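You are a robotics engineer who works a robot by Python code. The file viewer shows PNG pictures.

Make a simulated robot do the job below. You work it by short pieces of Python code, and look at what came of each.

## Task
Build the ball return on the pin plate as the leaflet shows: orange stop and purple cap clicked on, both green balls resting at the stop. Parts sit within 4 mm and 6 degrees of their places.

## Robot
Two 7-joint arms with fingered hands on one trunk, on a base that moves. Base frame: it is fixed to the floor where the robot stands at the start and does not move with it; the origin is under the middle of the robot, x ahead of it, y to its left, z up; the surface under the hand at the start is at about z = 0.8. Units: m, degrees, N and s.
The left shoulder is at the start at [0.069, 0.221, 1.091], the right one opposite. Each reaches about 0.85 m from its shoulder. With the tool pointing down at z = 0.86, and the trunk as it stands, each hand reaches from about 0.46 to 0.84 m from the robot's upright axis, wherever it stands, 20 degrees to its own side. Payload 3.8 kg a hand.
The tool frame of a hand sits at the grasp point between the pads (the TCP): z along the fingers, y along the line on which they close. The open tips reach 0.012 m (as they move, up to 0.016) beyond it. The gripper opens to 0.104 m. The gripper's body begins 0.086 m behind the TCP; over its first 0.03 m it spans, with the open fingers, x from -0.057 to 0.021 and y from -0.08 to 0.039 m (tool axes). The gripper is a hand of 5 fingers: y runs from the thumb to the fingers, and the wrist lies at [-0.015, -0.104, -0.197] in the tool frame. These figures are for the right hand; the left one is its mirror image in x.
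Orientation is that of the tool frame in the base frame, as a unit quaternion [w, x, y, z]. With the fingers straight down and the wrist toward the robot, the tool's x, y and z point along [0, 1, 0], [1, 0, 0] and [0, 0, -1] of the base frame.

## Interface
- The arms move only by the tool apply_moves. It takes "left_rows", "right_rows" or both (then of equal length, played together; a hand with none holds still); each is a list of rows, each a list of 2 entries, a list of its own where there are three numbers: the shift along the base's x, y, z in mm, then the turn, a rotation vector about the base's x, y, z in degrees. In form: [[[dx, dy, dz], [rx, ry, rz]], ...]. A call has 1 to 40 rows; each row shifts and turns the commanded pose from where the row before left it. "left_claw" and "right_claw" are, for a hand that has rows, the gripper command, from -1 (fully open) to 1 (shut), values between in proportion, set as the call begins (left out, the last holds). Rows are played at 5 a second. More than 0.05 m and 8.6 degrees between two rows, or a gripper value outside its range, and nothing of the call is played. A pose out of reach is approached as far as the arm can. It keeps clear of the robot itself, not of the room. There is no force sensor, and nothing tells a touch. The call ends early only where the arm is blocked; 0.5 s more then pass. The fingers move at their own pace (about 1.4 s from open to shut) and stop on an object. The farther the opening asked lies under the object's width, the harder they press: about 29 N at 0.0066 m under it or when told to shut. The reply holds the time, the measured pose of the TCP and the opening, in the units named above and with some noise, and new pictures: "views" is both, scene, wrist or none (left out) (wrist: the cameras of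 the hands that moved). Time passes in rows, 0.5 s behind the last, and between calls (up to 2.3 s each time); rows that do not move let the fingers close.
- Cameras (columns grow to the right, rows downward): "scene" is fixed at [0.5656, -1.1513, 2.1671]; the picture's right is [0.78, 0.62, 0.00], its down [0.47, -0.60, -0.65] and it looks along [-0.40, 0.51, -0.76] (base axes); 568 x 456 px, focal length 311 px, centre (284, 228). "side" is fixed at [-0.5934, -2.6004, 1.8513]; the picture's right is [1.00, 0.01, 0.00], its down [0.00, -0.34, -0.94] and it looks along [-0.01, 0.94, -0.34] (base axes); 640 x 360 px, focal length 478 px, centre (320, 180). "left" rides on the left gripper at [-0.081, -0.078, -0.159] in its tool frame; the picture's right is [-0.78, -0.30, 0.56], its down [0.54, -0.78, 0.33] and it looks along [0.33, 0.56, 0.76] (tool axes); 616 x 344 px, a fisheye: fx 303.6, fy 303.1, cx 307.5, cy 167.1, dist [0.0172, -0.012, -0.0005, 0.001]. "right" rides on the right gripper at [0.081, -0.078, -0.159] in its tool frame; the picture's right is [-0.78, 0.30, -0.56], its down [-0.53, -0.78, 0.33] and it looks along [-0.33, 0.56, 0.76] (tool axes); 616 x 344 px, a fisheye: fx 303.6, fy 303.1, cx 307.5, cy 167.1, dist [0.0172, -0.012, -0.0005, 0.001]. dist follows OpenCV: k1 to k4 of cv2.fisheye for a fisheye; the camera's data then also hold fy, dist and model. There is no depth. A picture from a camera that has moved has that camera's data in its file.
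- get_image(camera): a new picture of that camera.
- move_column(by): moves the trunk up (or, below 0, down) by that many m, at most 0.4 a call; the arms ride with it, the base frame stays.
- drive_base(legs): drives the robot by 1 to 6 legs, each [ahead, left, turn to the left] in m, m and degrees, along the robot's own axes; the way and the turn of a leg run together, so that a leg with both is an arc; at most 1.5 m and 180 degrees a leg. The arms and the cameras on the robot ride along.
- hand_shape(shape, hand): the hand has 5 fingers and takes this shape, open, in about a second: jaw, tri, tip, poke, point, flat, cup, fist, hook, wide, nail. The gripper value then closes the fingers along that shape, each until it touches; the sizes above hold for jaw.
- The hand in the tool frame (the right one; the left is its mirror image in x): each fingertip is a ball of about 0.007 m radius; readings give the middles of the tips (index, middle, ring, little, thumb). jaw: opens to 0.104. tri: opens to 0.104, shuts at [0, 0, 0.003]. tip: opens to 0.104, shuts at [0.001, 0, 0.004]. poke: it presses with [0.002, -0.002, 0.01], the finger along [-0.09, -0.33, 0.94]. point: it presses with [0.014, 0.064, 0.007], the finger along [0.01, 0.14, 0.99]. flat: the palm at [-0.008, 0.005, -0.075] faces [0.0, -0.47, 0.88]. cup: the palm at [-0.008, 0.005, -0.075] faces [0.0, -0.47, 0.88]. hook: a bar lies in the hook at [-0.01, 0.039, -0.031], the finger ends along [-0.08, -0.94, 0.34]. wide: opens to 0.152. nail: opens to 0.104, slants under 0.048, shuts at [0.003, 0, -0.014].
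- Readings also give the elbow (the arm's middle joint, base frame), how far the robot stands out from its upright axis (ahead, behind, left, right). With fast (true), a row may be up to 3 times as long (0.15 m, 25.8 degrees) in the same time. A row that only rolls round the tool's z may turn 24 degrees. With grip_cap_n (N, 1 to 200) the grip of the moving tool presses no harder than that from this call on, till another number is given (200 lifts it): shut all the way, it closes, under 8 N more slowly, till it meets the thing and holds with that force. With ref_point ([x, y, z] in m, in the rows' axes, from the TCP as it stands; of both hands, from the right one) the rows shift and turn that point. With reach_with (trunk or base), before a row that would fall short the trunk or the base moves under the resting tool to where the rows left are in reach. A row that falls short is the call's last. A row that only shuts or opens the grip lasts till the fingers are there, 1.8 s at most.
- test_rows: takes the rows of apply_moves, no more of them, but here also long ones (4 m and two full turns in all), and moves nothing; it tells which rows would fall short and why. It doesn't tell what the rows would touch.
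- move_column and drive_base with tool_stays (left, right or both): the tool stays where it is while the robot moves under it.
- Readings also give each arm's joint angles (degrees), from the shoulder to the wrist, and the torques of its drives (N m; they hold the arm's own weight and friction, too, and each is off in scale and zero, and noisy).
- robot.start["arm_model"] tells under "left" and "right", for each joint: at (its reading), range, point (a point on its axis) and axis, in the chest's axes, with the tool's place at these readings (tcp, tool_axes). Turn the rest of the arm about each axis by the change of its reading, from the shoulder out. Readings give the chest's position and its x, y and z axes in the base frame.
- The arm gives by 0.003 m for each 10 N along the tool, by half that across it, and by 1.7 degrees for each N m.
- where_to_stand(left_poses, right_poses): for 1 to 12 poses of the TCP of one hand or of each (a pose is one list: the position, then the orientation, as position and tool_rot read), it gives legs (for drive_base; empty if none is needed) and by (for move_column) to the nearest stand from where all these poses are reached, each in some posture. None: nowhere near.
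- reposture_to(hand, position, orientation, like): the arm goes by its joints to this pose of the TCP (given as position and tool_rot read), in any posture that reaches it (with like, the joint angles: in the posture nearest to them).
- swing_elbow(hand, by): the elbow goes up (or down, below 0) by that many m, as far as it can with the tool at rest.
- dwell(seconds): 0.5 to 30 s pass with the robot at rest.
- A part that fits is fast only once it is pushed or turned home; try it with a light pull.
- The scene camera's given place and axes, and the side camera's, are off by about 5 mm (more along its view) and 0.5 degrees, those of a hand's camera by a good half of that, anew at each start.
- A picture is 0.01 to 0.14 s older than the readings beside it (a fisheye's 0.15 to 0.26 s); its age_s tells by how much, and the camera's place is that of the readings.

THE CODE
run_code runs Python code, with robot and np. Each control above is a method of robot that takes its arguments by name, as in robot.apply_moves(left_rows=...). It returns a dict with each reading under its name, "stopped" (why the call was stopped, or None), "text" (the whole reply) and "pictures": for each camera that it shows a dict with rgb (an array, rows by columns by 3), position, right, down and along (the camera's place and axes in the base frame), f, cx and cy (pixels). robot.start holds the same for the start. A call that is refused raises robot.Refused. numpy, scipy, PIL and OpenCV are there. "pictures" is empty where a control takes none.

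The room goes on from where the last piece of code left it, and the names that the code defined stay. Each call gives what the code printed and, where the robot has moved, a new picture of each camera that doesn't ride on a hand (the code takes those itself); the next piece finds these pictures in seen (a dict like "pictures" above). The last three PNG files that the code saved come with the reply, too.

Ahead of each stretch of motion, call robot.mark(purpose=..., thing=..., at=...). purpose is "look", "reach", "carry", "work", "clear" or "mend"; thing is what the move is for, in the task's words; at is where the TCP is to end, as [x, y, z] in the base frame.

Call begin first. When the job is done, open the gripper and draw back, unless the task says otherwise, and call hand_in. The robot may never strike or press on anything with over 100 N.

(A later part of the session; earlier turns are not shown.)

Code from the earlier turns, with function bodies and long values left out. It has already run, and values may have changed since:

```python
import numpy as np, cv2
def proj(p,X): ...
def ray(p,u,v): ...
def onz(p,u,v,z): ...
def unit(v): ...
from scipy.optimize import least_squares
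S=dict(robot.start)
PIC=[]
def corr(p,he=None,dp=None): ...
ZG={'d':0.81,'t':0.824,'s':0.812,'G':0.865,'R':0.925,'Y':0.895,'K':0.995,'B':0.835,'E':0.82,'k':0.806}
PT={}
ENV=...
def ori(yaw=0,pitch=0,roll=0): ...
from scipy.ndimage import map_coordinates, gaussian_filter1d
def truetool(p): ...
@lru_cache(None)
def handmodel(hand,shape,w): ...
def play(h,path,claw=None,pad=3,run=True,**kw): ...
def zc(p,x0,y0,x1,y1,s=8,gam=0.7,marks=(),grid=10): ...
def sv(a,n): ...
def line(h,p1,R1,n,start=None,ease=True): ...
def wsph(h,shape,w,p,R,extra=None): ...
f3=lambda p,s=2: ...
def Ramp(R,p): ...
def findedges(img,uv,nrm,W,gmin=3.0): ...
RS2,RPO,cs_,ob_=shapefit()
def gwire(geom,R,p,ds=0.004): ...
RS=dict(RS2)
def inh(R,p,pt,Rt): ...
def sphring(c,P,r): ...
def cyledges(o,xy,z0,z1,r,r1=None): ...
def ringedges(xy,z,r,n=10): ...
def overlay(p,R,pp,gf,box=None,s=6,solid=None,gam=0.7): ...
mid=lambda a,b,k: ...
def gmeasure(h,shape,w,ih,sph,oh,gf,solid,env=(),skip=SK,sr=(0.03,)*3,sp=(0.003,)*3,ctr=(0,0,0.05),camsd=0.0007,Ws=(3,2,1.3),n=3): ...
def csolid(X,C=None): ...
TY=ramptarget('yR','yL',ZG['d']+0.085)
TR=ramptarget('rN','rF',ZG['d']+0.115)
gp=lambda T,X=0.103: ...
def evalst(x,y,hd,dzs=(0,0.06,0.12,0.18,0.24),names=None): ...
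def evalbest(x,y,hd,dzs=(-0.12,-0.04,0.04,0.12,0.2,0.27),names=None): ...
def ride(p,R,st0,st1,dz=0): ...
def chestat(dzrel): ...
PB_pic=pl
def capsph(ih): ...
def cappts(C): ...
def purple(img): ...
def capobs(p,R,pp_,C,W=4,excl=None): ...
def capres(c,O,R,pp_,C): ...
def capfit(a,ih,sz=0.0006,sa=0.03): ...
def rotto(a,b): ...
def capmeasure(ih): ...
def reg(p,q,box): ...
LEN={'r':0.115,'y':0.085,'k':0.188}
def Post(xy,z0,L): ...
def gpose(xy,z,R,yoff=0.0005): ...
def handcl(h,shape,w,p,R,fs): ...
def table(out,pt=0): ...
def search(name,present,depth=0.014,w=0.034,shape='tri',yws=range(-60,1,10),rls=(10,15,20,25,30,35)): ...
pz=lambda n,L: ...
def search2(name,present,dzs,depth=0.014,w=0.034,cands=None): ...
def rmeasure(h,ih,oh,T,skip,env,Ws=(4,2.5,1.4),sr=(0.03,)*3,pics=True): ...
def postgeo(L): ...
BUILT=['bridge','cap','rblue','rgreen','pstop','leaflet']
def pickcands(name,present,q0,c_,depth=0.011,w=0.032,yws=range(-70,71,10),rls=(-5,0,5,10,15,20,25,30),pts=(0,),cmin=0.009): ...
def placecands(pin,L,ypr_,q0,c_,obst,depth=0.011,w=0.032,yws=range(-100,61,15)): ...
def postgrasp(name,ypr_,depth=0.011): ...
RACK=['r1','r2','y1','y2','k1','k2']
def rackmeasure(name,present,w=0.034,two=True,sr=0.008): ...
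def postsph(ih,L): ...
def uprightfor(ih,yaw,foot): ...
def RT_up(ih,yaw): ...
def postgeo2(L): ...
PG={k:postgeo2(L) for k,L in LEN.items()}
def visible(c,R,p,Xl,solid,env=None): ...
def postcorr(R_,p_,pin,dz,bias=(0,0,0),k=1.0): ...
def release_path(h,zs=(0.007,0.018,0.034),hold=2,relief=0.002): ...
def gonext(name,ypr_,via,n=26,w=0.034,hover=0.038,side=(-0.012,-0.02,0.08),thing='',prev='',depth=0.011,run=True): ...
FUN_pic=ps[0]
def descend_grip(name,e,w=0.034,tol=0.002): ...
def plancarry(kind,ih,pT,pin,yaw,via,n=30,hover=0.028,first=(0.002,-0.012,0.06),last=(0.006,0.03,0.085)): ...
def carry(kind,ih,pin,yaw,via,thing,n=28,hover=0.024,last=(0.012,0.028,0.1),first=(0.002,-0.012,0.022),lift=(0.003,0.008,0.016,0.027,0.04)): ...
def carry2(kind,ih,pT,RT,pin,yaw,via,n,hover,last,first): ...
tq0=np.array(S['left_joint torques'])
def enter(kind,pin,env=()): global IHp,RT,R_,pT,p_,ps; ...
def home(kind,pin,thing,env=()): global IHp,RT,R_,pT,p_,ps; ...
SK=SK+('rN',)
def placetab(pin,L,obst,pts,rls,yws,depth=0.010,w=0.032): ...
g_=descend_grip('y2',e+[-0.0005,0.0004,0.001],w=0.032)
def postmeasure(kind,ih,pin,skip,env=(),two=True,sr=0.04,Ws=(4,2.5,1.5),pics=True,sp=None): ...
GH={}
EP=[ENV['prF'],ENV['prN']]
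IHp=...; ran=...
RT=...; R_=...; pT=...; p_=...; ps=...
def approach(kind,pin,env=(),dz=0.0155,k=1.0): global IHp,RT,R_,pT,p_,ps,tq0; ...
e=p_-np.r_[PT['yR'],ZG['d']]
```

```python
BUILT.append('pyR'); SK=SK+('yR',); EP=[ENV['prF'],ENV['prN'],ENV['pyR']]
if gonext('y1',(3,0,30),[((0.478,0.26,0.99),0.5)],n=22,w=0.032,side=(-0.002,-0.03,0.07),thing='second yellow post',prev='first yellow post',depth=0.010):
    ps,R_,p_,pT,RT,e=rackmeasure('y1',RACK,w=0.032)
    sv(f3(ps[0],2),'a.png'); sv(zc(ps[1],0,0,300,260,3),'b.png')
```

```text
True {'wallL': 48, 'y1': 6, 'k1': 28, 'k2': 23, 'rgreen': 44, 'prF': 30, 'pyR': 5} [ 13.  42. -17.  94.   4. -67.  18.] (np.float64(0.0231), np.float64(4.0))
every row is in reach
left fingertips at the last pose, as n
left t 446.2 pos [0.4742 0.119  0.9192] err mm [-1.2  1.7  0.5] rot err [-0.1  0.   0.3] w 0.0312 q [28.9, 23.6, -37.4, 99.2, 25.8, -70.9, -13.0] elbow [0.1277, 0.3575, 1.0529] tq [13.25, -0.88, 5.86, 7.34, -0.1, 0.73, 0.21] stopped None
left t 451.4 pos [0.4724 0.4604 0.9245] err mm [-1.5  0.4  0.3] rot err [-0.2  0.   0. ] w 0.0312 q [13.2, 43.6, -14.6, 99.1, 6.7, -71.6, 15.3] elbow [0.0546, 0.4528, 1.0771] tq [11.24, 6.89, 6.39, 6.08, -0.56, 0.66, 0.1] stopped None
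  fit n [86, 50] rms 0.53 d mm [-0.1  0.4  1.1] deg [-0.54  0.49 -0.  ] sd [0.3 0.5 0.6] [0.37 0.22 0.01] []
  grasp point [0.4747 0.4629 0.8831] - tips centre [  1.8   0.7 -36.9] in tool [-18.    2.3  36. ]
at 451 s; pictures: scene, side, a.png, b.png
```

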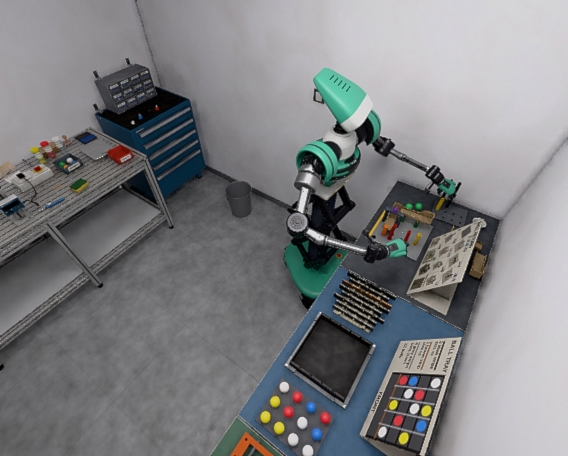

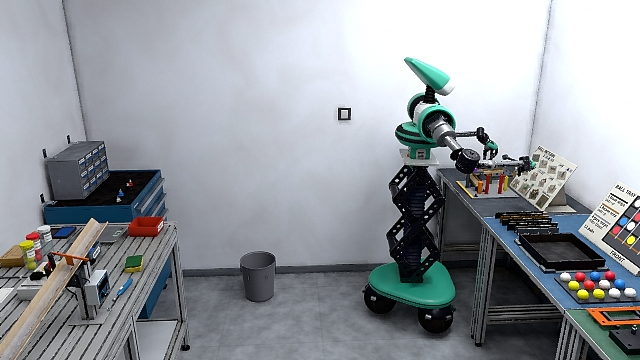

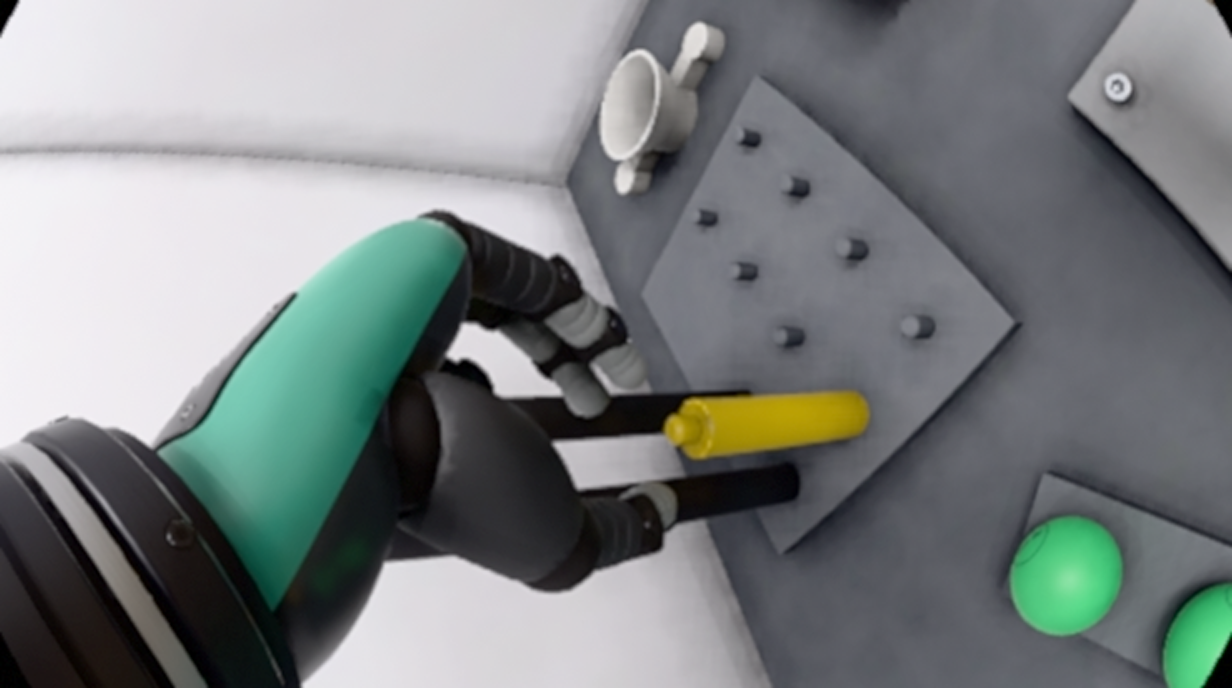

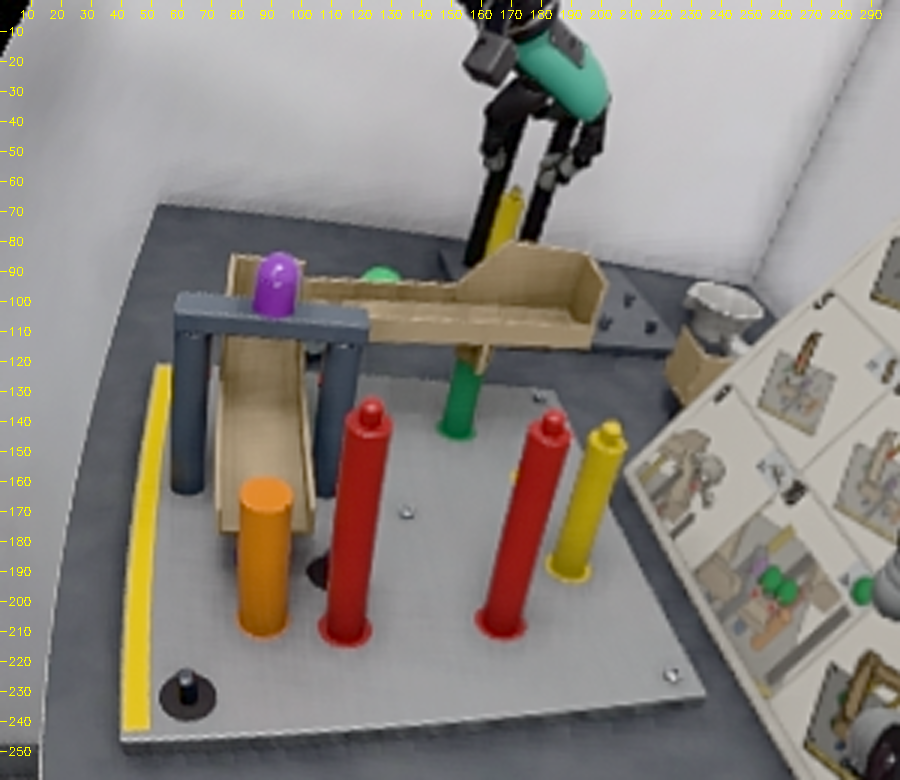

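```python
FUN_pic2=ps[0]
g_=descend_grip('y1',e+[-0.0008,-0.0003,0.0],w=0.032)
if g_:
    IHp,pT=g_
    IHp,ran=carry('y',IHp,'yL',-10,[((0.47,0.39,1.015),0.3),((0.468,0.28,1.04),0.7),((0.469,0.205,1.03),1.0)],'second yellow post onto its pin',n=26,last=(0.0,-0.008,0.085),first=(0.0,-0.016,0.025))
    if ran: R_,p_,ps,pT,RT=postmeasure('y',IHp,'yL',SK+('yL',),env=EP,Ws=(6,4,2.5,1.5)); sv(f3(ps[0],2),'b.png')
```

```text
left t 453.3 pos [0.476  0.4603 0.887 ] err mm [ 1.1 -0.1 -0.3] rot err [-0.2  0.   0. ] w 0.0312 q [12.8, 41.2, -16.5, 94.0, 3.6, -66.8, 16.9] elbow [0.0541, 0.445, 1.0679] tq [10.2, 6.92, 6.23, 5.98, -0.69, 0.71, 0.13] stopped None
  fit n [77, 49] rms 0.40 d mm [0.8 1.3 0.3] deg [ 0.19  0.12 -0.  ] sd [0.2 0.5 0.5] [0.34 0.2  0.01] []
  grasp point [0.4752 0.463  0.8823] - tips centre [-1.4 -0.1  0. ] in tool [ 0.  -0.9  3.7]
grip 0.0158 [[-0.0085, 0.0131, 0.0045], [0.0091, 0.012, 0.0031], [0.0252, -0.007, -0.0569], [0.0361, -0.0081, -0.064], [-0.0004, -0.0158, 0.0032]] None
  fit n [67, 42] rms 0.48 d mm [0.4 1.2 0.5] deg [-0.53  0.07  0.  ] sd [0.2 0.5 0.5] [0.46 0.28 0.01] []
  grasp point [0.4747 0.4637 0.8825] - tips centre [-1.9  0.6  0.7] in tool [ 1.  -1.3  3.5]
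left t 456.2 pos [0.474  0.4597 0.9271] err mm [-0.9 -0.7 -0.2] rot err [-0.1  0.1  0.2] w 0.0126 q [13.6, 43.4, -14.3, 99.1, 6.8, -72.1, 14.8] elbow [0.0584, 0.4526, 1.0795] tq [11.39, 6.67, 6.81, 5.98, -0.64, 0.55, 0.1] stopped None
   epnp left [] [] [0. 0. 0. 0. 0. 0.] res 0.00
   epnp right ['kO'] [219, 185, 227] [ 0.22 -0.13 -0.72 -0.4   0.07  0.14] res 0.39
  fit n [63, 72] rms 0.57 d mm [ 1.1 -0.1  0.2] deg [2.28 3.17 0.  ] sd [0.3 0.4 0.3] [0.38 0.28 0.01] [-2.3  1.6  0.7]
  hangs [ 0.058 -0.031  0.998] [ 0.9 -0.3  3.2]
True {'wallL': 50, 'k1': 31, 'k2': 26, 'rgreen': 14, 'prN': 53, 'pyR': 49, 'pins': 8} [ 24.  25. -42. 103. -10. -81.  25.] (np.float64(0.0233), np.float64(1.1))
left t 462.3 pos [0.4704 0.1959 0.909 ] err mm [-0.4 -0.1 -0.9] rot err [-0.  -0.2  0.3] w 0.0129 q [24.2, 24.7, -42.1, 102.5, -9.7, -81.3, 26.0] elbow [0.107, 0.3615, 1.0404] tq [12.11, -0.76, 5.07, 7.35, -0.68, 0.51, 0.05] stopped None
   epnp left ['kI'] [14, 34] [ 0.22 -0.98  0.02  0.03  0.07 -0.  ] res 0.63
   epnp right ['kO'] [217, 177, 121] [ 0.14  0.43 -0.27 -0.18  0.05  0.04] res 0.34
  fit n [67, 51] rms 0.44 d mm [-0.2 -0.5  0.1] deg [ 1.63 -1.26 -0.  ] sd [0.4 0.5 0.4] [0.4  0.33 0.01] []
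  foot - pin [ 3.4  1.8 22.1] axis [-0.023 -0.03   0.999] grasp in tool [ 0.6 -0.4  2.9] [[-0.0093, 0.0119, 0.0044], [0.009, 0.0117, 0.0046], [0.0003, -0.0152, 0.0032]]
at 462 s; pictures: scene, side, a.png, b.png
```

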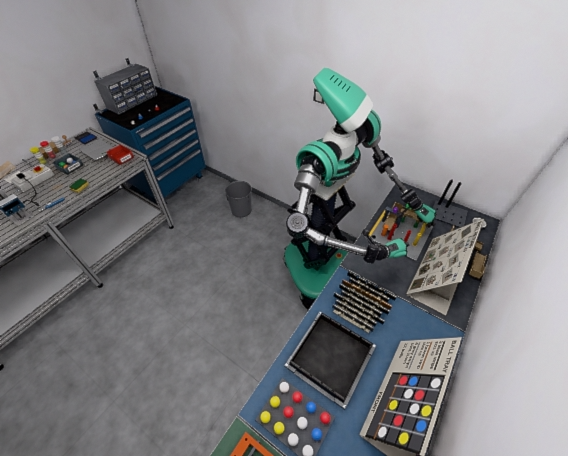

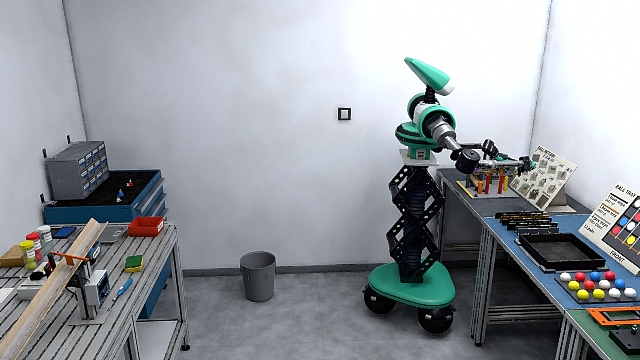

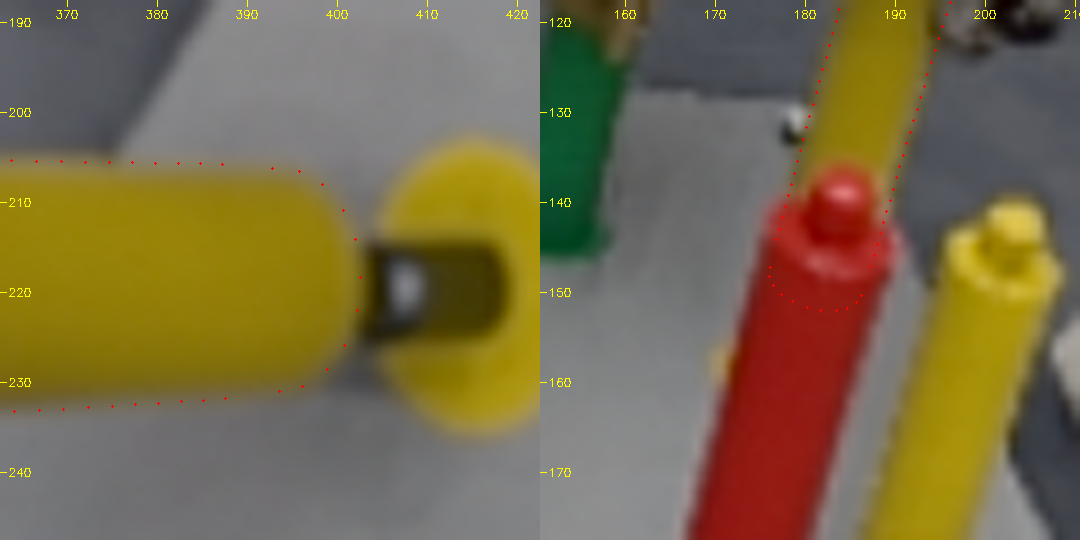

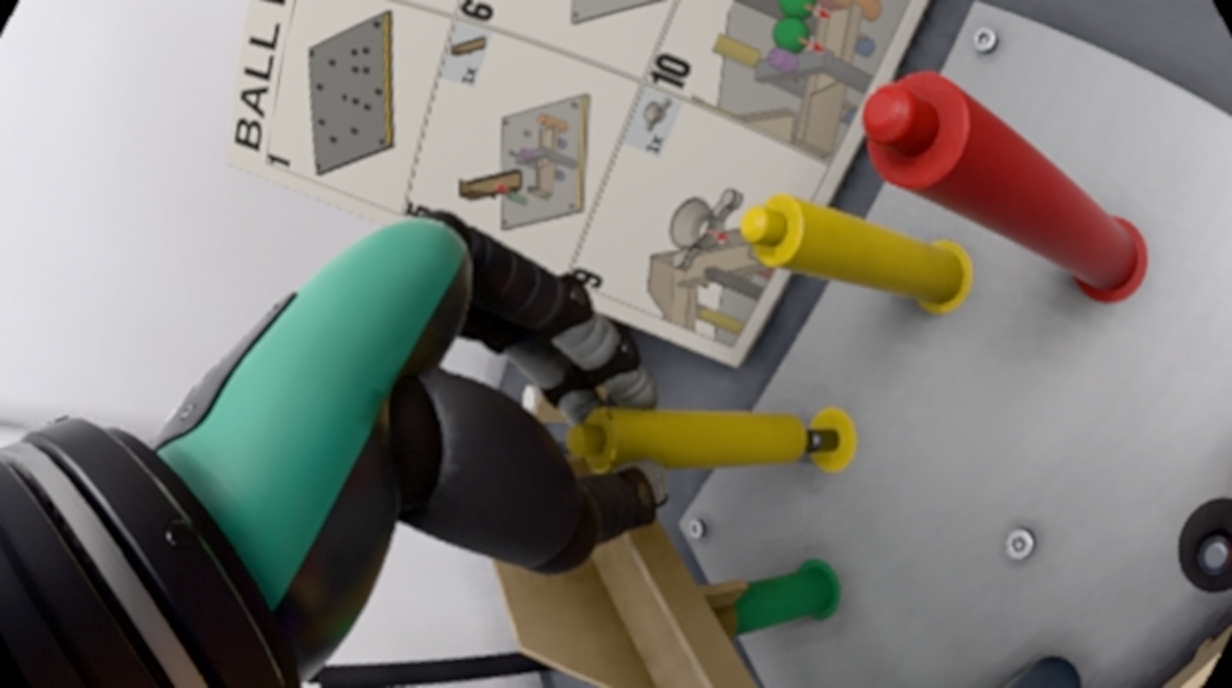

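```python
def ringtile(p,n):
    c=corr(p); b=np.r_[PT[n],ZG['d']]; uv=proj(c,b).astype(int)
    W=gwire(np.array(cyledges(c['position']-b,np.zeros(2),0,0.0107,0.0045)+ringedges(np.zeros(2),0.012,0.0032,6)+ringedges(np.zeros(2),0,0.013,20)),np.eye(3),b,0.003)
    x0=int(np.clip(uv[0]-25,0,566)); y0=int(np.clip(uv[1]-25,0,294)); return zc(p,x0,y0,x0+50,y0+50,10,marks=[(proj(c,W),(255,0,0))],grid=0)
t1=ringtile(ps[0],'yL')
IHp=inh(R_,p_,pT,RT)
R_,p_,ps,pT,RT=postmeasure('y',IHp,'yL',SK,env=EP)
sv(np.hstack([t1,ringtile(ps[0],'yL')]),'b.png')
```

```text
epnp left ['yL', 'kI'] [14, 34] [-0.06 -1.01 -0.02  0.03  0.11 -0.  ] res 0.58
   epnp right ['kO'] [217, 177, 121] [ 0.14  0.42 -0.27 -0.18  0.05  0.04] res 0.34
  fit n [68, 52] rms 0.44 d mm [-0.4 -0.5 -0.2] deg [ 0.6  -0.43 -0.  ] sd [0.4 0.5 0.4] [0.37 0.31 0.01] []
  foot - pin [ 3.5  2.  22.1] axis [-0.03  -0.04   0.999] grasp in tool [ 0.  -0.7  2.8] [[-0.0093, 0.0119, 0.0044], [0.009, 0.0117, 0.0046], [0.0003, -0.0152, 0.0032]]
at 462 s; pictures: a.png, b.png
```

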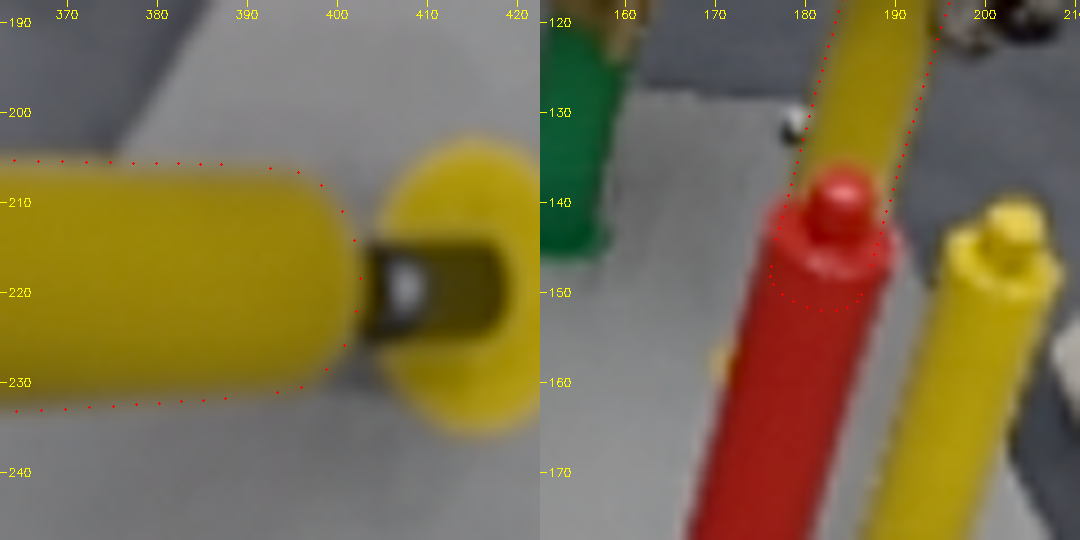

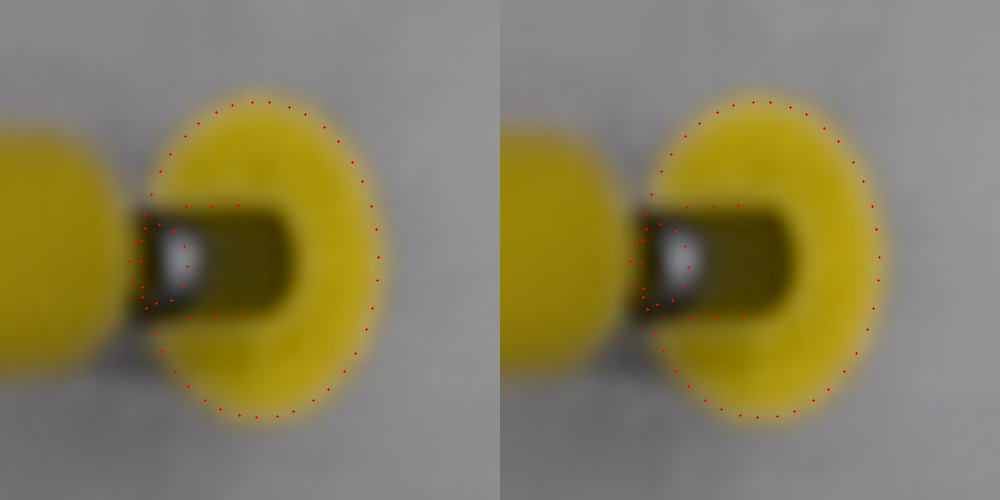

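```python
approach('y','yL',EP,k=0.85)
e=p_-np.r_[PT['yL'],ZG['d']]
if np.linalg.norm(e[:2])<0.0022 and e[2]>0.0125:
    enter('y','yL',EP); okh=home('y','yL','press the yellow post home',EP)
```

```text
left t 464.0 pos [0.4702 0.1949 0.9025] err mm [ 1.  -1.7 -1. ] rot err [-0.1  0.2  0.2] w 0.013 q [23.9, 24.6, -40.9, 102.0, -7.2, -80.7, 25.6] elbow [0.1046, 0.3619, 1.039] tq [11.89, -0.38, 5.11, 7.63, -0.67, 0.56, 0.13] stopped None
   epnp left ['kI'] [14, 30] [-0.18 -0.02  0.56 -0.02 -0.01 -0.02] res 0.30
   epnp right ['kO'] [216, 179, 124] [ 0.13  0.51 -0.2  -0.15  0.04  0.02] res 0.34
  fit n [66, 44] rms 0.48 d mm [ 0.3  0.8 -0.3] deg [-0.4   0.14 -0.  ] sd [0.4 0.5 0.5] [0.39 0.33 0.01] []
  foot - pin [-0.6 -1.3 16.3] axis [-0.     0.002  1.   ] grasp in tool [ 0.6 -0.6  3.5] [[-0.0093, 0.0119, 0.0044], [0.009, 0.0117, 0.0046], [0.0005, -0.0165, 0.0026]]
left t 465.5 pos [0.4698 0.1986 0.8945] err mm [ 0.1  0.8 -0.9] rot err [-0.1  0.2  0.2] w 0.013 q [23.4, 24.8, -40.9, 101.2, -7.4, -79.5, 25.9] elbow [0.1027, 0.3616, 1.0418] tq [11.91, -0.9, 5.56, 7.18, -0.69, 0.55, 0.15] stopped None
F [-0.7 -0.2  0.8]
   epnp left ['kI'] [12, 25] [ 0.31 -0.05  0.39 -0.04  0.04 -0.05] res 0.38
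   epnp right ['kO'] [217, 178, 111] [ 0.13  0.48 -0.19 -0.17  0.04  0.02] res 0.34
  fit n [64, 35] rms 0.50 d mm [ 0.3  0.5 -0.1] deg [-0.49 -0.18 -0.  ] sd [0.5 0.6 0.5] [0.43 0.37 0.01] []
  foot - pin [0.5 1.  8.4] axis [-0.001  0.011  1.   ] grasp in tool [ 1.1 -0.4  3.8] [[-0.0093, 0.0119, 0.0044], [0.009, 0.0117, 0.0046], [0.0005, -0.0165, 0.0026]]
left t 467.0 pos [0.4698 0.1967 0.886 ] err mm [ 0.  -0.6  1.3] rot err [-0.   0.1  0.3] w 0.013 q [22.8, 24.6, -41.3, 100.1, -8.4, -78.1, 26.7] elbow [0.0981, 0.3587, 1.0357] tq [9.26, -0.4, 3.93, 6.39, -0.06, 0.23, 0.09] stopped None
F [1.2 0.2 3.9] tcp dz -9.5
   epnp left ['kI'] [7, 29] [ 0.33  0.03  0.35 -0.03  0.09 -0.04] res 0.49
   epnp right ['kO'] [213, 178, 73] [ 0.1   0.48 -0.3  -0.16  0.04  0.02] res 0.32
  fit n [65, 32] rms 0.46 d mm [-0.5 -0.3  1. ] deg [ 0.36 -0.53 -0.  ] sd [0.5 0.6 0.5] [0.38 0.33 0.01] []
  foot - pin [ 0.1  0.5 -0.8] axis [-0.012  0.004  1.   ] grasp in tool [ 1.2 -0.8  2.7] [[-0.0093, 0.0119, 0.0044], [0.009, 0.0117, 0.0046], [0.0008, -0.0162, 0.0031]]
at 467 s; pictures: scene, side, a.png
```

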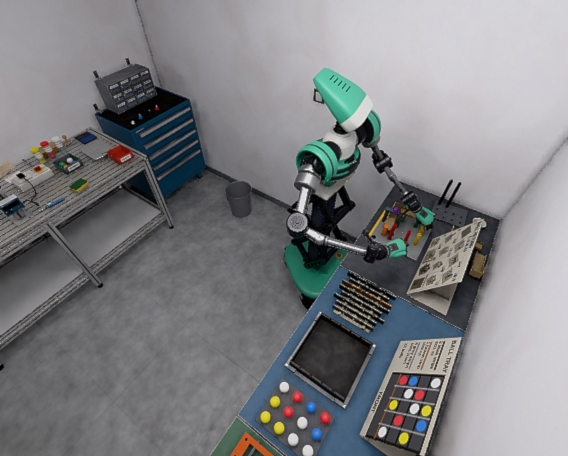

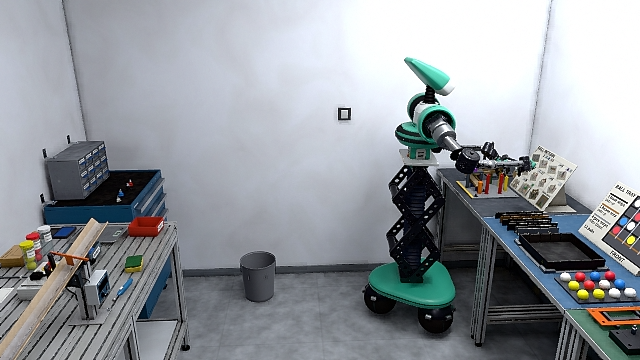

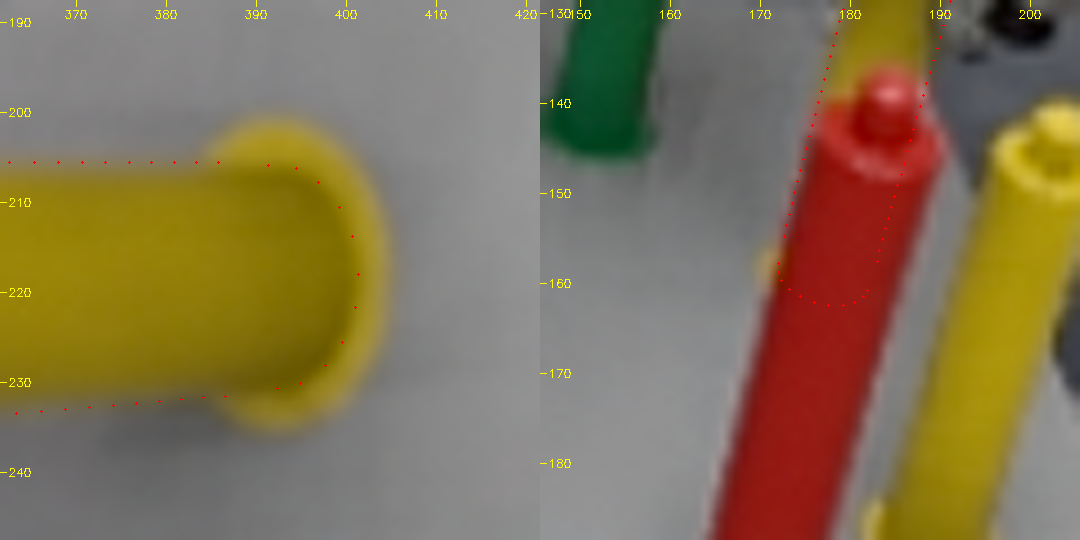

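```python
BUILT.append('pyL'); SK=SK+('yL',)
def edgeline(p,A,B,W=6,n=25):
    c=corr(p); X=np.linspace(A,B,n); uv=proj(c,X); t=proj(c,X+unit(np.array(B)-A)*0.001)-uv; t/=np.linalg.norm(t,axis=1)[:,None]; nr=np.c_[-t[:,1],t[:,0]]
    d,g,good=findedges(np.asarray(p['rgb'],float),uv,nr,W); return c,(uv+nr*d[:,None])[good],uv
wx=lambda y:0.86-0.0775*y
for p,ys in ((PB_pic,(0.29,0.42)),(FUN_pic,(0.33,0.52)),(PIC[108],(0.30,0.36))):
    c,o,uv=edgeline(p,[wx(ys[0]),ys[0],0.8],[wx(ys[1]),ys[1],0.8]); P=np.array([onz(c,u,v,0.8) for u,v in o]); print(len(P),'wall x - model mm',((P[:,0]-wx(P[:,1]))*1000).round(0))
print('SDF at model line',ENV['wallB'](np.array([[wx(0.2),0.2,0.9]])))
g=np.stack(np.meshgrid(np.arange(0.5,0.8,0.002),np.arange(0.1,0.3,0.002),np.arange(0.801,1.1,0.002),indexing='ij'),-1).reshape(-1,3)
T=[]
for p in (PIC[108],[q_ for q_ in PIC if q_['hand']=='left' and abs(q_['t']-320.6)<0.2][0],PB_pic,[q_ for q_ in PIC if q_['hand']=='left' and abs(q_['t']-357.5)<0.2][0]):
    im=f3(p,1); c=corr(p)
    for k,col in (('leaflet',(255,0,0)),('support',(0,255,0)),('leafbase',(0,0,255))):
        P=g[np.abs(ENV[k](g))<0.0012]; 
        if k=='leaflet': P=P[(P[:,1]>0.2245+ (P[:,0]-0.54)*0.075-0.004)|(P[:,2]>1.06)][::6]
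        elif k=='support': P=P[::25]
        else: P=P[(P[:,1]>0.222)|(P[:,0]>0.742)][::8]
        P=P[(P-c['position'])@c['along']>0.02]
        for m in proj(c,P):
            if 0<=m[0]<615 and 0<=m[1]<343: im[int(m[1]+.5),int(m[0]+.5)]=col
    T.append(im)
sv(np.vstack([np.hstack(T[:2]),np.hstack(T[2:])]),'a.png')
```

```text
25 wall x - model mm [-1. -1.  4.  0. -0.  0.  0.  0.  1. -0.  0.  1.  1.  0.  1.  1.  1.  1.  2.  3. -1. -1.  5.  3.  4.]
25 wall x - model mm [ 5.  5. -1.  4. -0.  6.  4.  0. -0.  0.  0.  8.  0.  1.  8.  1.  1.  1.  2.  1.  2.  6.  1.  7. -7.]
25 wall x - model mm [ 11.  10.   8.   6.   6.   5.   3.   0.  -2.  -5.  -8. -12.  16.  15.  14.  13.  12.  11.  10.   9.   8.   7.   6.   5.   4.]
SDF at model line [-0.0009]
at 467 s; pictures: a.png
```

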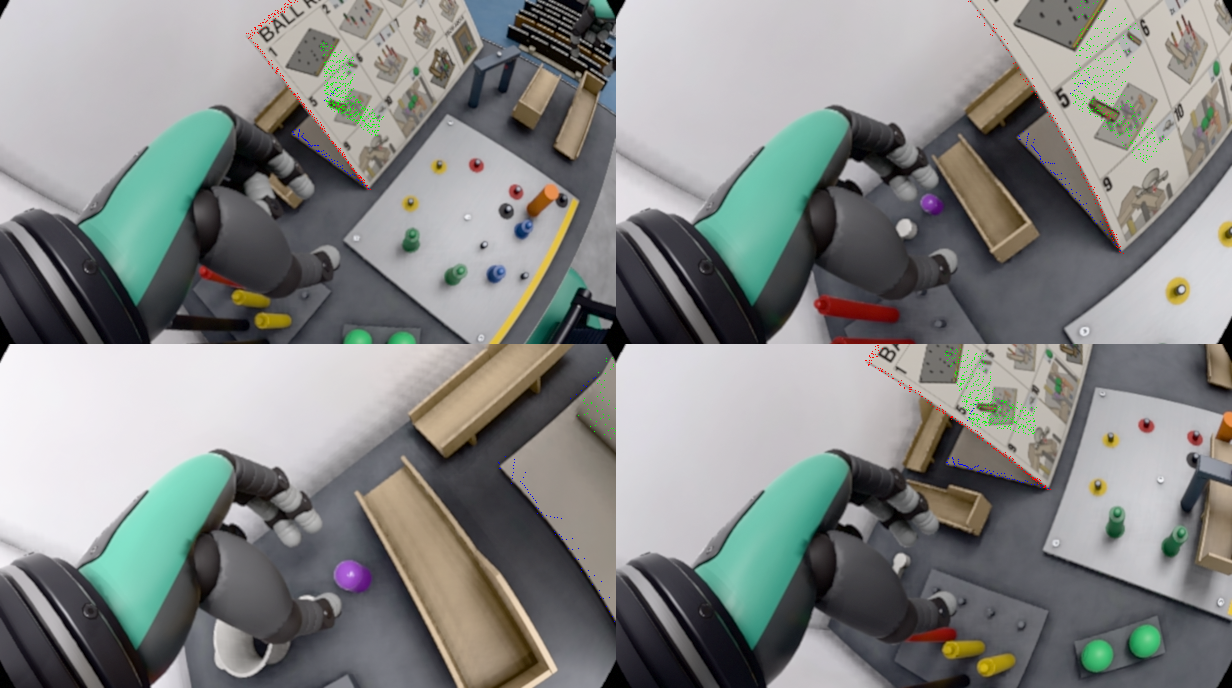

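```python
def darkline(p,pts,W=7):
    img=cv2.GaussianBlur(np.asarray(p['rgb'],np.float32).mean(2),(0,0),1.0); out=[]
    for (u,v),(du,dv) in pts:
        s=np.arange(-W,W+.1,0.25); pr_=sum(map_coordinates(img,[v+s*dv+k*du,u+s*du+k*dv],order=1) for k in (-2,0,2)); pr_=pr_-np.linspace(pr_[0],pr_[-1],len(s)); k=np.argmin(pr_); out.append((u+s[k]*du,v+s[k]*dv))
    return out
prk=[p for p in PIC if p['hand']=='right' and abs(p['t']-380.8)<0.2][0]
sets=[(FUN_pic2,darkline(FUN_pic2,[((u,v),(0,1)) for u,v in ((40,75),(90,75),(140,78),(190,82),(240,87),(270,91))])),
      (FUN_pic,darkline(FUN_pic,[((u,v),(0,1)) for u,v in ((20,134),(50,144),(80,153),(110,162))])),
      (prk,darkline(prk,[((u,v),(1,0)) for u,v in ((290,8),(278,30),(268,50),(258,72))]))]
def res(x):
    o=[]
    for p,pts in sets:
        c=corr(p)
        for u,v in pts:
            d=ray(c,u,v); d=d[1] if isinstance(d,tuple) else d; n=unit(np.array([-d[1],d[0]])); o.append(n@(x-c['position'][:2]))
    return np.array(o)*1000
r_=least_squares(res,[0.811,0.634],loss='soft_l1'); print(r_.x,r_.fun.round(1),'bench edge there',wx(r_.x[1]))
print(ENV['wallL'](np.array([[*r_.x,1.0]])),ENV['wallB'](np.array([[*r_.x,1.0]])))
```

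```text
[0.8165 0.6386] [ 0.8  0.5 -0.4 -0.5 -0.1  1.3 -0.2 -0.4 -0.1 -0.2 -0.3 -1.1  0.1  3.2] bench edge there 0.8105046491901624
[-0.0042] [-0.0058]
at 467 s; pictures: none, as the robot has not moved
```

```python
def rgrasp(Rr,pr_,X,yawoff,pt,rl):
    """left tri grasp on a ramp; yawoff=-90: thumb on the ramp's +Y side"""
    ang=np.degrees(np.arctan2(Rr[1,0],Rr[0,0])); R=ori(ang+yawoff,pt,rl)
    c=pr_+Rr@np.array([X,0,RS['zb']-X*RS['sg']+0.0074]); return c-R[:,2]*0.0036+R[:,1]*0.001,R
def cltab(T,obst,Xs,rls,pts,w,dzs=(0,0.012,0.025),yo=-90):
    for pt in pts:
        print(' pitch',pt,'roll',*['%10d'%r for r in rls])
        for X in Xs:
            o=[]
            for rl in rls:
                p,R=rgrasp(*T,X,yo,pt,rl); cs=[min(handcl('left','tri',w,p+[0,0,dz],R,[f]) for dz in dzs) for f in obst.values()]; j=np.argsort(cs)
                o.append('%3.0f%-4s%3.0f'%(cs[j[0]]*1000,list(obst)[j[0]][:4],cs[j[1]]*1000))
            print('     X %.3f  '%X,*o)
ob=lambda *ks:{k:ENV[k] for k in ks}
print('B pick'); cltab(RPO['B'],{'wall':ENV['wallB'],**ob('leaflet','support','rampA')},(0.1,0.115,0.13),(-10,-15,-20,-25,-30),(0,4),0.058)
print('A pick'); cltab(RPO['A'],{'wall':ENV['wallB'],**ob('leaflet','funnel','funarm','rampB')},(0.1,0.115),(0,10,20,25),(0,4),0.062)
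print('yellow'); cltab(TY,ob('leaflet','rgreen','prF','prN','bridge','cap'),(0.1,0.115,0.13),(-25,-15,0,10,20),(0,),0.062)
print('red'); cltab(TR,{'ryel':Ramp(*TY),**ob('leaflet','rgreen','bridge','cap','pstop')},(0.1,0.115,0.13),(-25,-15,0,10,20),(0,),0.062)
```

```text
B pick
 pitch 0 roll        -10        -15        -20        -25        -30
     X 0.100   -33leaf  1 -16leaf  1 -10leaf  1 -10leaf  1 -10leaf  1
     X 0.115   -18leaf  1  -8leaf  1  -9leaf  1 -10leaf  1  -9leaf  1
     X 0.130    -6leaf  1  -8leaf  1  -9leaf  1  -9leaf  1  -9leaf  1
 pitch 4 roll        -10        -15        -20        -25        -30
     X 0.100   -33leaf -3 -18leaf -0 -18leaf  3 -19leaf  3 -19leaf  3
     X 0.115   -20leaf -4 -16leaf  3 -18leaf  3 -18leaf  3 -18leaf  3
     X 0.130   -14leaf  1 -16leaf  3 -17leaf  3 -18leaf  3 -17leaf  3
A pick
 pitch 0 roll          0         10         20         25
     X 0.100    40ramp 46  41ramp 46  41ramp 46  41ramp 46
     X 0.115    25ramp 46  26ramp 46  26ramp 46  27ramp 46
 pitch 4 roll          0         10         20         25
     X 0.100    40ramp 44  41ramp 45  41ramp 45  42ramp 45
     X 0.115    26ramp 44  26ramp 44  27ramp 44  27ramp 44
yellow
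 pitch 0 roll        -25        -15          0         10         20
     X 0.100     9rgre 59  20rgre 59  37rgre 58  48rgre 55  48prF  56
     X 0.115     4rgre 74  14rgre 74  29rgre 73  39rgre 68  42rgre 61
     X 0.130     3rgre 74  13rgre 75  24rgre 75  28rgre 75  28rgre 73
red
 pitch 0 roll        -25        -15          0         10         20
     X 0.100     9ryel 67  20ryel 67  37ryel 66  48ryel 66  56ryel 66
     X 0.115     4ryel 72  14ryel 72  29ryel 72  39ryel 72  42ryel 72
     X 0.130     3ryel 80  13ryel 80  24ryel 80  27ryel 80  28ryel 80
at 467 s; pictures: none, as the robot has not moved
```

```python
def parts(h,shape,w,p,R,f):
    A=wsph(h,shape,w,p,R); d=f(A[:,:3])-A[:,3]; m=np.array(handmodel(h,shape,w)); cam=np.abs(m[:,0])>0.062
    return d[cam].min()*1000,d[~cam].min()*1000
for pt in (-4,-2,0):
    print(' pitch',pt,' roll',*['%18d'%r for r in (-10,-15,-20,-25)],'  (camera, rest to leaflet; wall)')
    for X in (0.11,0.125,0.14,0.155,0.165):
        o=[]
        for rl in (-10,-15,-20,-25):
            p,R=rgrasp(*RPO['B'],X,-90,pt,rl); a_,b_=parts('left','tri',0.056,p,R,ENV['leaflet']); o.append('   %4.0f %4.0f %4.0f  '%(a_,b_,handcl('left','tri',0.056,p,R,[ENV['wallB']])*1000))
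        print('   X %.3f     '%X,*o)
pp_=[p for p in PIC if p['hand']=='right' and abs(p['t']-451.4)<0.2][0]; pl_=[p for p in PIC if p['hand']=='left' and abs(p['t']-451.4)<0.2][0]
c=corr(pp_); pT1,RT1=truetool(pl_)[:2]; hm=wsph('left','tri',0.032,pT1,RT1); m=np.array(handmodel('left','tri',0.032))
mk=[(sphring(c,s_[:3],s_[3]),(0,255,255)) for s_ in hm[np.abs(m[:,0])>0.062]]
t1=zc(pp_,140,0,220,70,8,marks=mk)
pp_=[p for p in PIC if p['hand']=='right' and abs(p['t']-467)<0.2][0]; pl_=[p for p in PIC if p['hand']=='left' and abs(p['t']-467)<0.2][0]
c=corr(pp_); pT1,RT1=truetool(pl_)[:2]; hm=wsph('left','tri',0.016,pT1,RT1)
mk=[(sphring(c,s_[:3],s_[3]),(0,255,255)) for s_ in hm[(np.abs(m[:,0])>0.062)[:len(hm)]]] if len(hm)==len(m) else [(sphring(c,pT1+RT1@np.array([-0.081,-0.078,-0.159]),0.022),(0,255,255))]
sv(t1,'a.png'); sv(zc(pp_,80,0,260,140,6,marks=mk),'b.png')
```

```text
pitch -4  roll                -10                -15                -20                -25   (camera, rest to leaflet; wall)
   X 0.110           15  -10   -1        13    2   -1        12   17   -1        12   22   -1  
   X 0.125           15   -0   -1        14   15   -1        13   22   -1        12   23   -1  
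   X 0.140           16   13   -1        14   23   -1        13   23   -1        13   25   -1  
   X 0.155           17   24   -2        15   23   -2        14   24   -2        14   31   -2  
   X 0.165           17   25   -2        15   24   -2        14   28   -2        17   37   -2  
 pitch -2  roll                -10                -15                -20                -25   (camera, rest to leaflet; wall)
   X 0.110           10  -14    0         8   -0    0         7   16    0         7   18    0  
   X 0.125           11   -3   -0         9   13   -0         8   18   -0         8   18   -0  
   X 0.140           11   11   -0        10   18   -0         9   18   -0         8   20   -0  
   X 0.155           12   20   -0        10   19   -0         9   20   -0         9   27   -0  
   X 0.165           12   20   -0        11   20   -0         9   24   -0        12   34   -0  
 pitch 0  roll                -10                -15                -20                -25   (camera, rest to leaflet; wall)
   X 0.110            6  -17    1         4   -2    1         3   13    1         2   13    1  
   X 0.125            6   -5    1         5   12    1         3   13    1         3   14    1  
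   X 0.140            7    9    1         5   14    1         4   14    1         3   16    1  
   X 0.155            8   16    1         6   15    1         5   16    1         4   24    1  
   X 0.165            8   16    1         6   15    1         5   20    1         8   31    1
at 467 s; pictures: a.png, b.png
```

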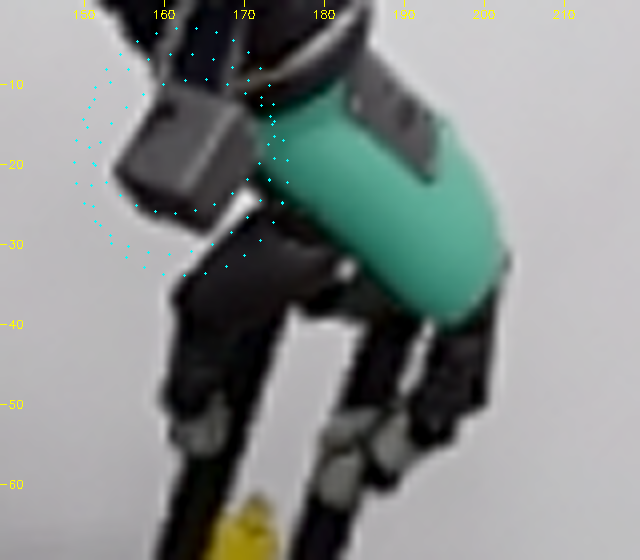

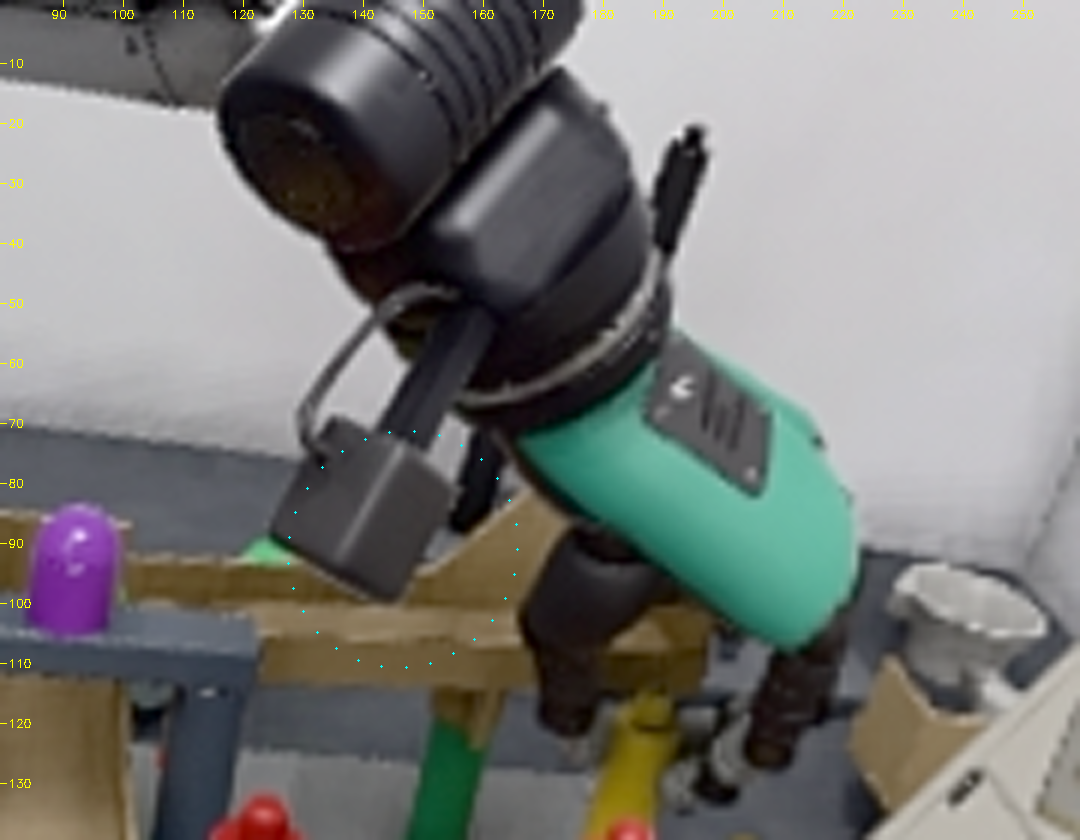

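```python
T=[]
for ir,il,w in ((121,122,0.046),(113,114,0.046),(109,110,0.066)):
    c=corr(PIC[il]); pT1,RT1=truetool(PIC[ir])[:2]; mk=[]
    for yy,col in ((0.05,(0,255,0)),(0.055,(255,255,0)),(0.06,(255,0,0))):
        for xx in (-0.009,):
            mk.append((proj(c,pT1+np.array([[xx,yy,z] for z in np.arange(-0.08,0.011,0.005)])@RT1.T),col))
    uv=proj(c,pT1+RT1@[0,0.035,-0.03]).astype(int); x0=int(np.clip(uv[0]-30,0,556)); y0=int(np.clip(uv[1]-35,0,274))
    T.append(zc(PIC[il],x0,y0,x0+60,y0+70,7,marks=mk,gam=0.6))
    print(np.round(RT1.T@(c['position']-pT1),3))
sv(np.hstack(T),'a.png')
T=[]
for t_,w in ((404.9,0.032),(451.4,0.032),(453.3,0.032)):
    a_=[p for p in PIC if p['hand']=='right' and abs(p['t']-t_)<0.2][0]; b_=[p for p in PIC if p['hand']=='left' and abs(p['t']-t_)<0.2][0]
    c=corr(a_); pT1,RT1=truetool(b_)[:2]; mk=[(proj(c,pT1+np.array([[0.009,yy,z] for z in np.arange(-0.08,0.011,0.005)])@RT1.T),col) for yy,col in ((0.05,(0,255,0)),(0.055,(255,255,0)),(0.06,(255,0,0)))]
    uv=proj(c,pT1+RT1@[0,0.03,-0.03]).astype(int); T.append(zc(a_,uv[0]-22,max(0,uv[1]-26),uv[0]+22,max(0,uv[1]-26)+52,9,marks=mk,gam=0.6)); print(np.round(RT1.T@(c['position']-pT1),3))
sv(np.hstack(T),'b.png')
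```

```text
[ 0.186  0.073 -0.4  ]
[ 0.172  0.076 -0.361]
[ 0.486 -0.026 -0.4  ]
[-0.747 -0.144 -0.284]
[-0.503 -0.202 -0.531]
[-0.486 -0.203 -0.564]
at 467 s; pictures: a.png, b.png
```

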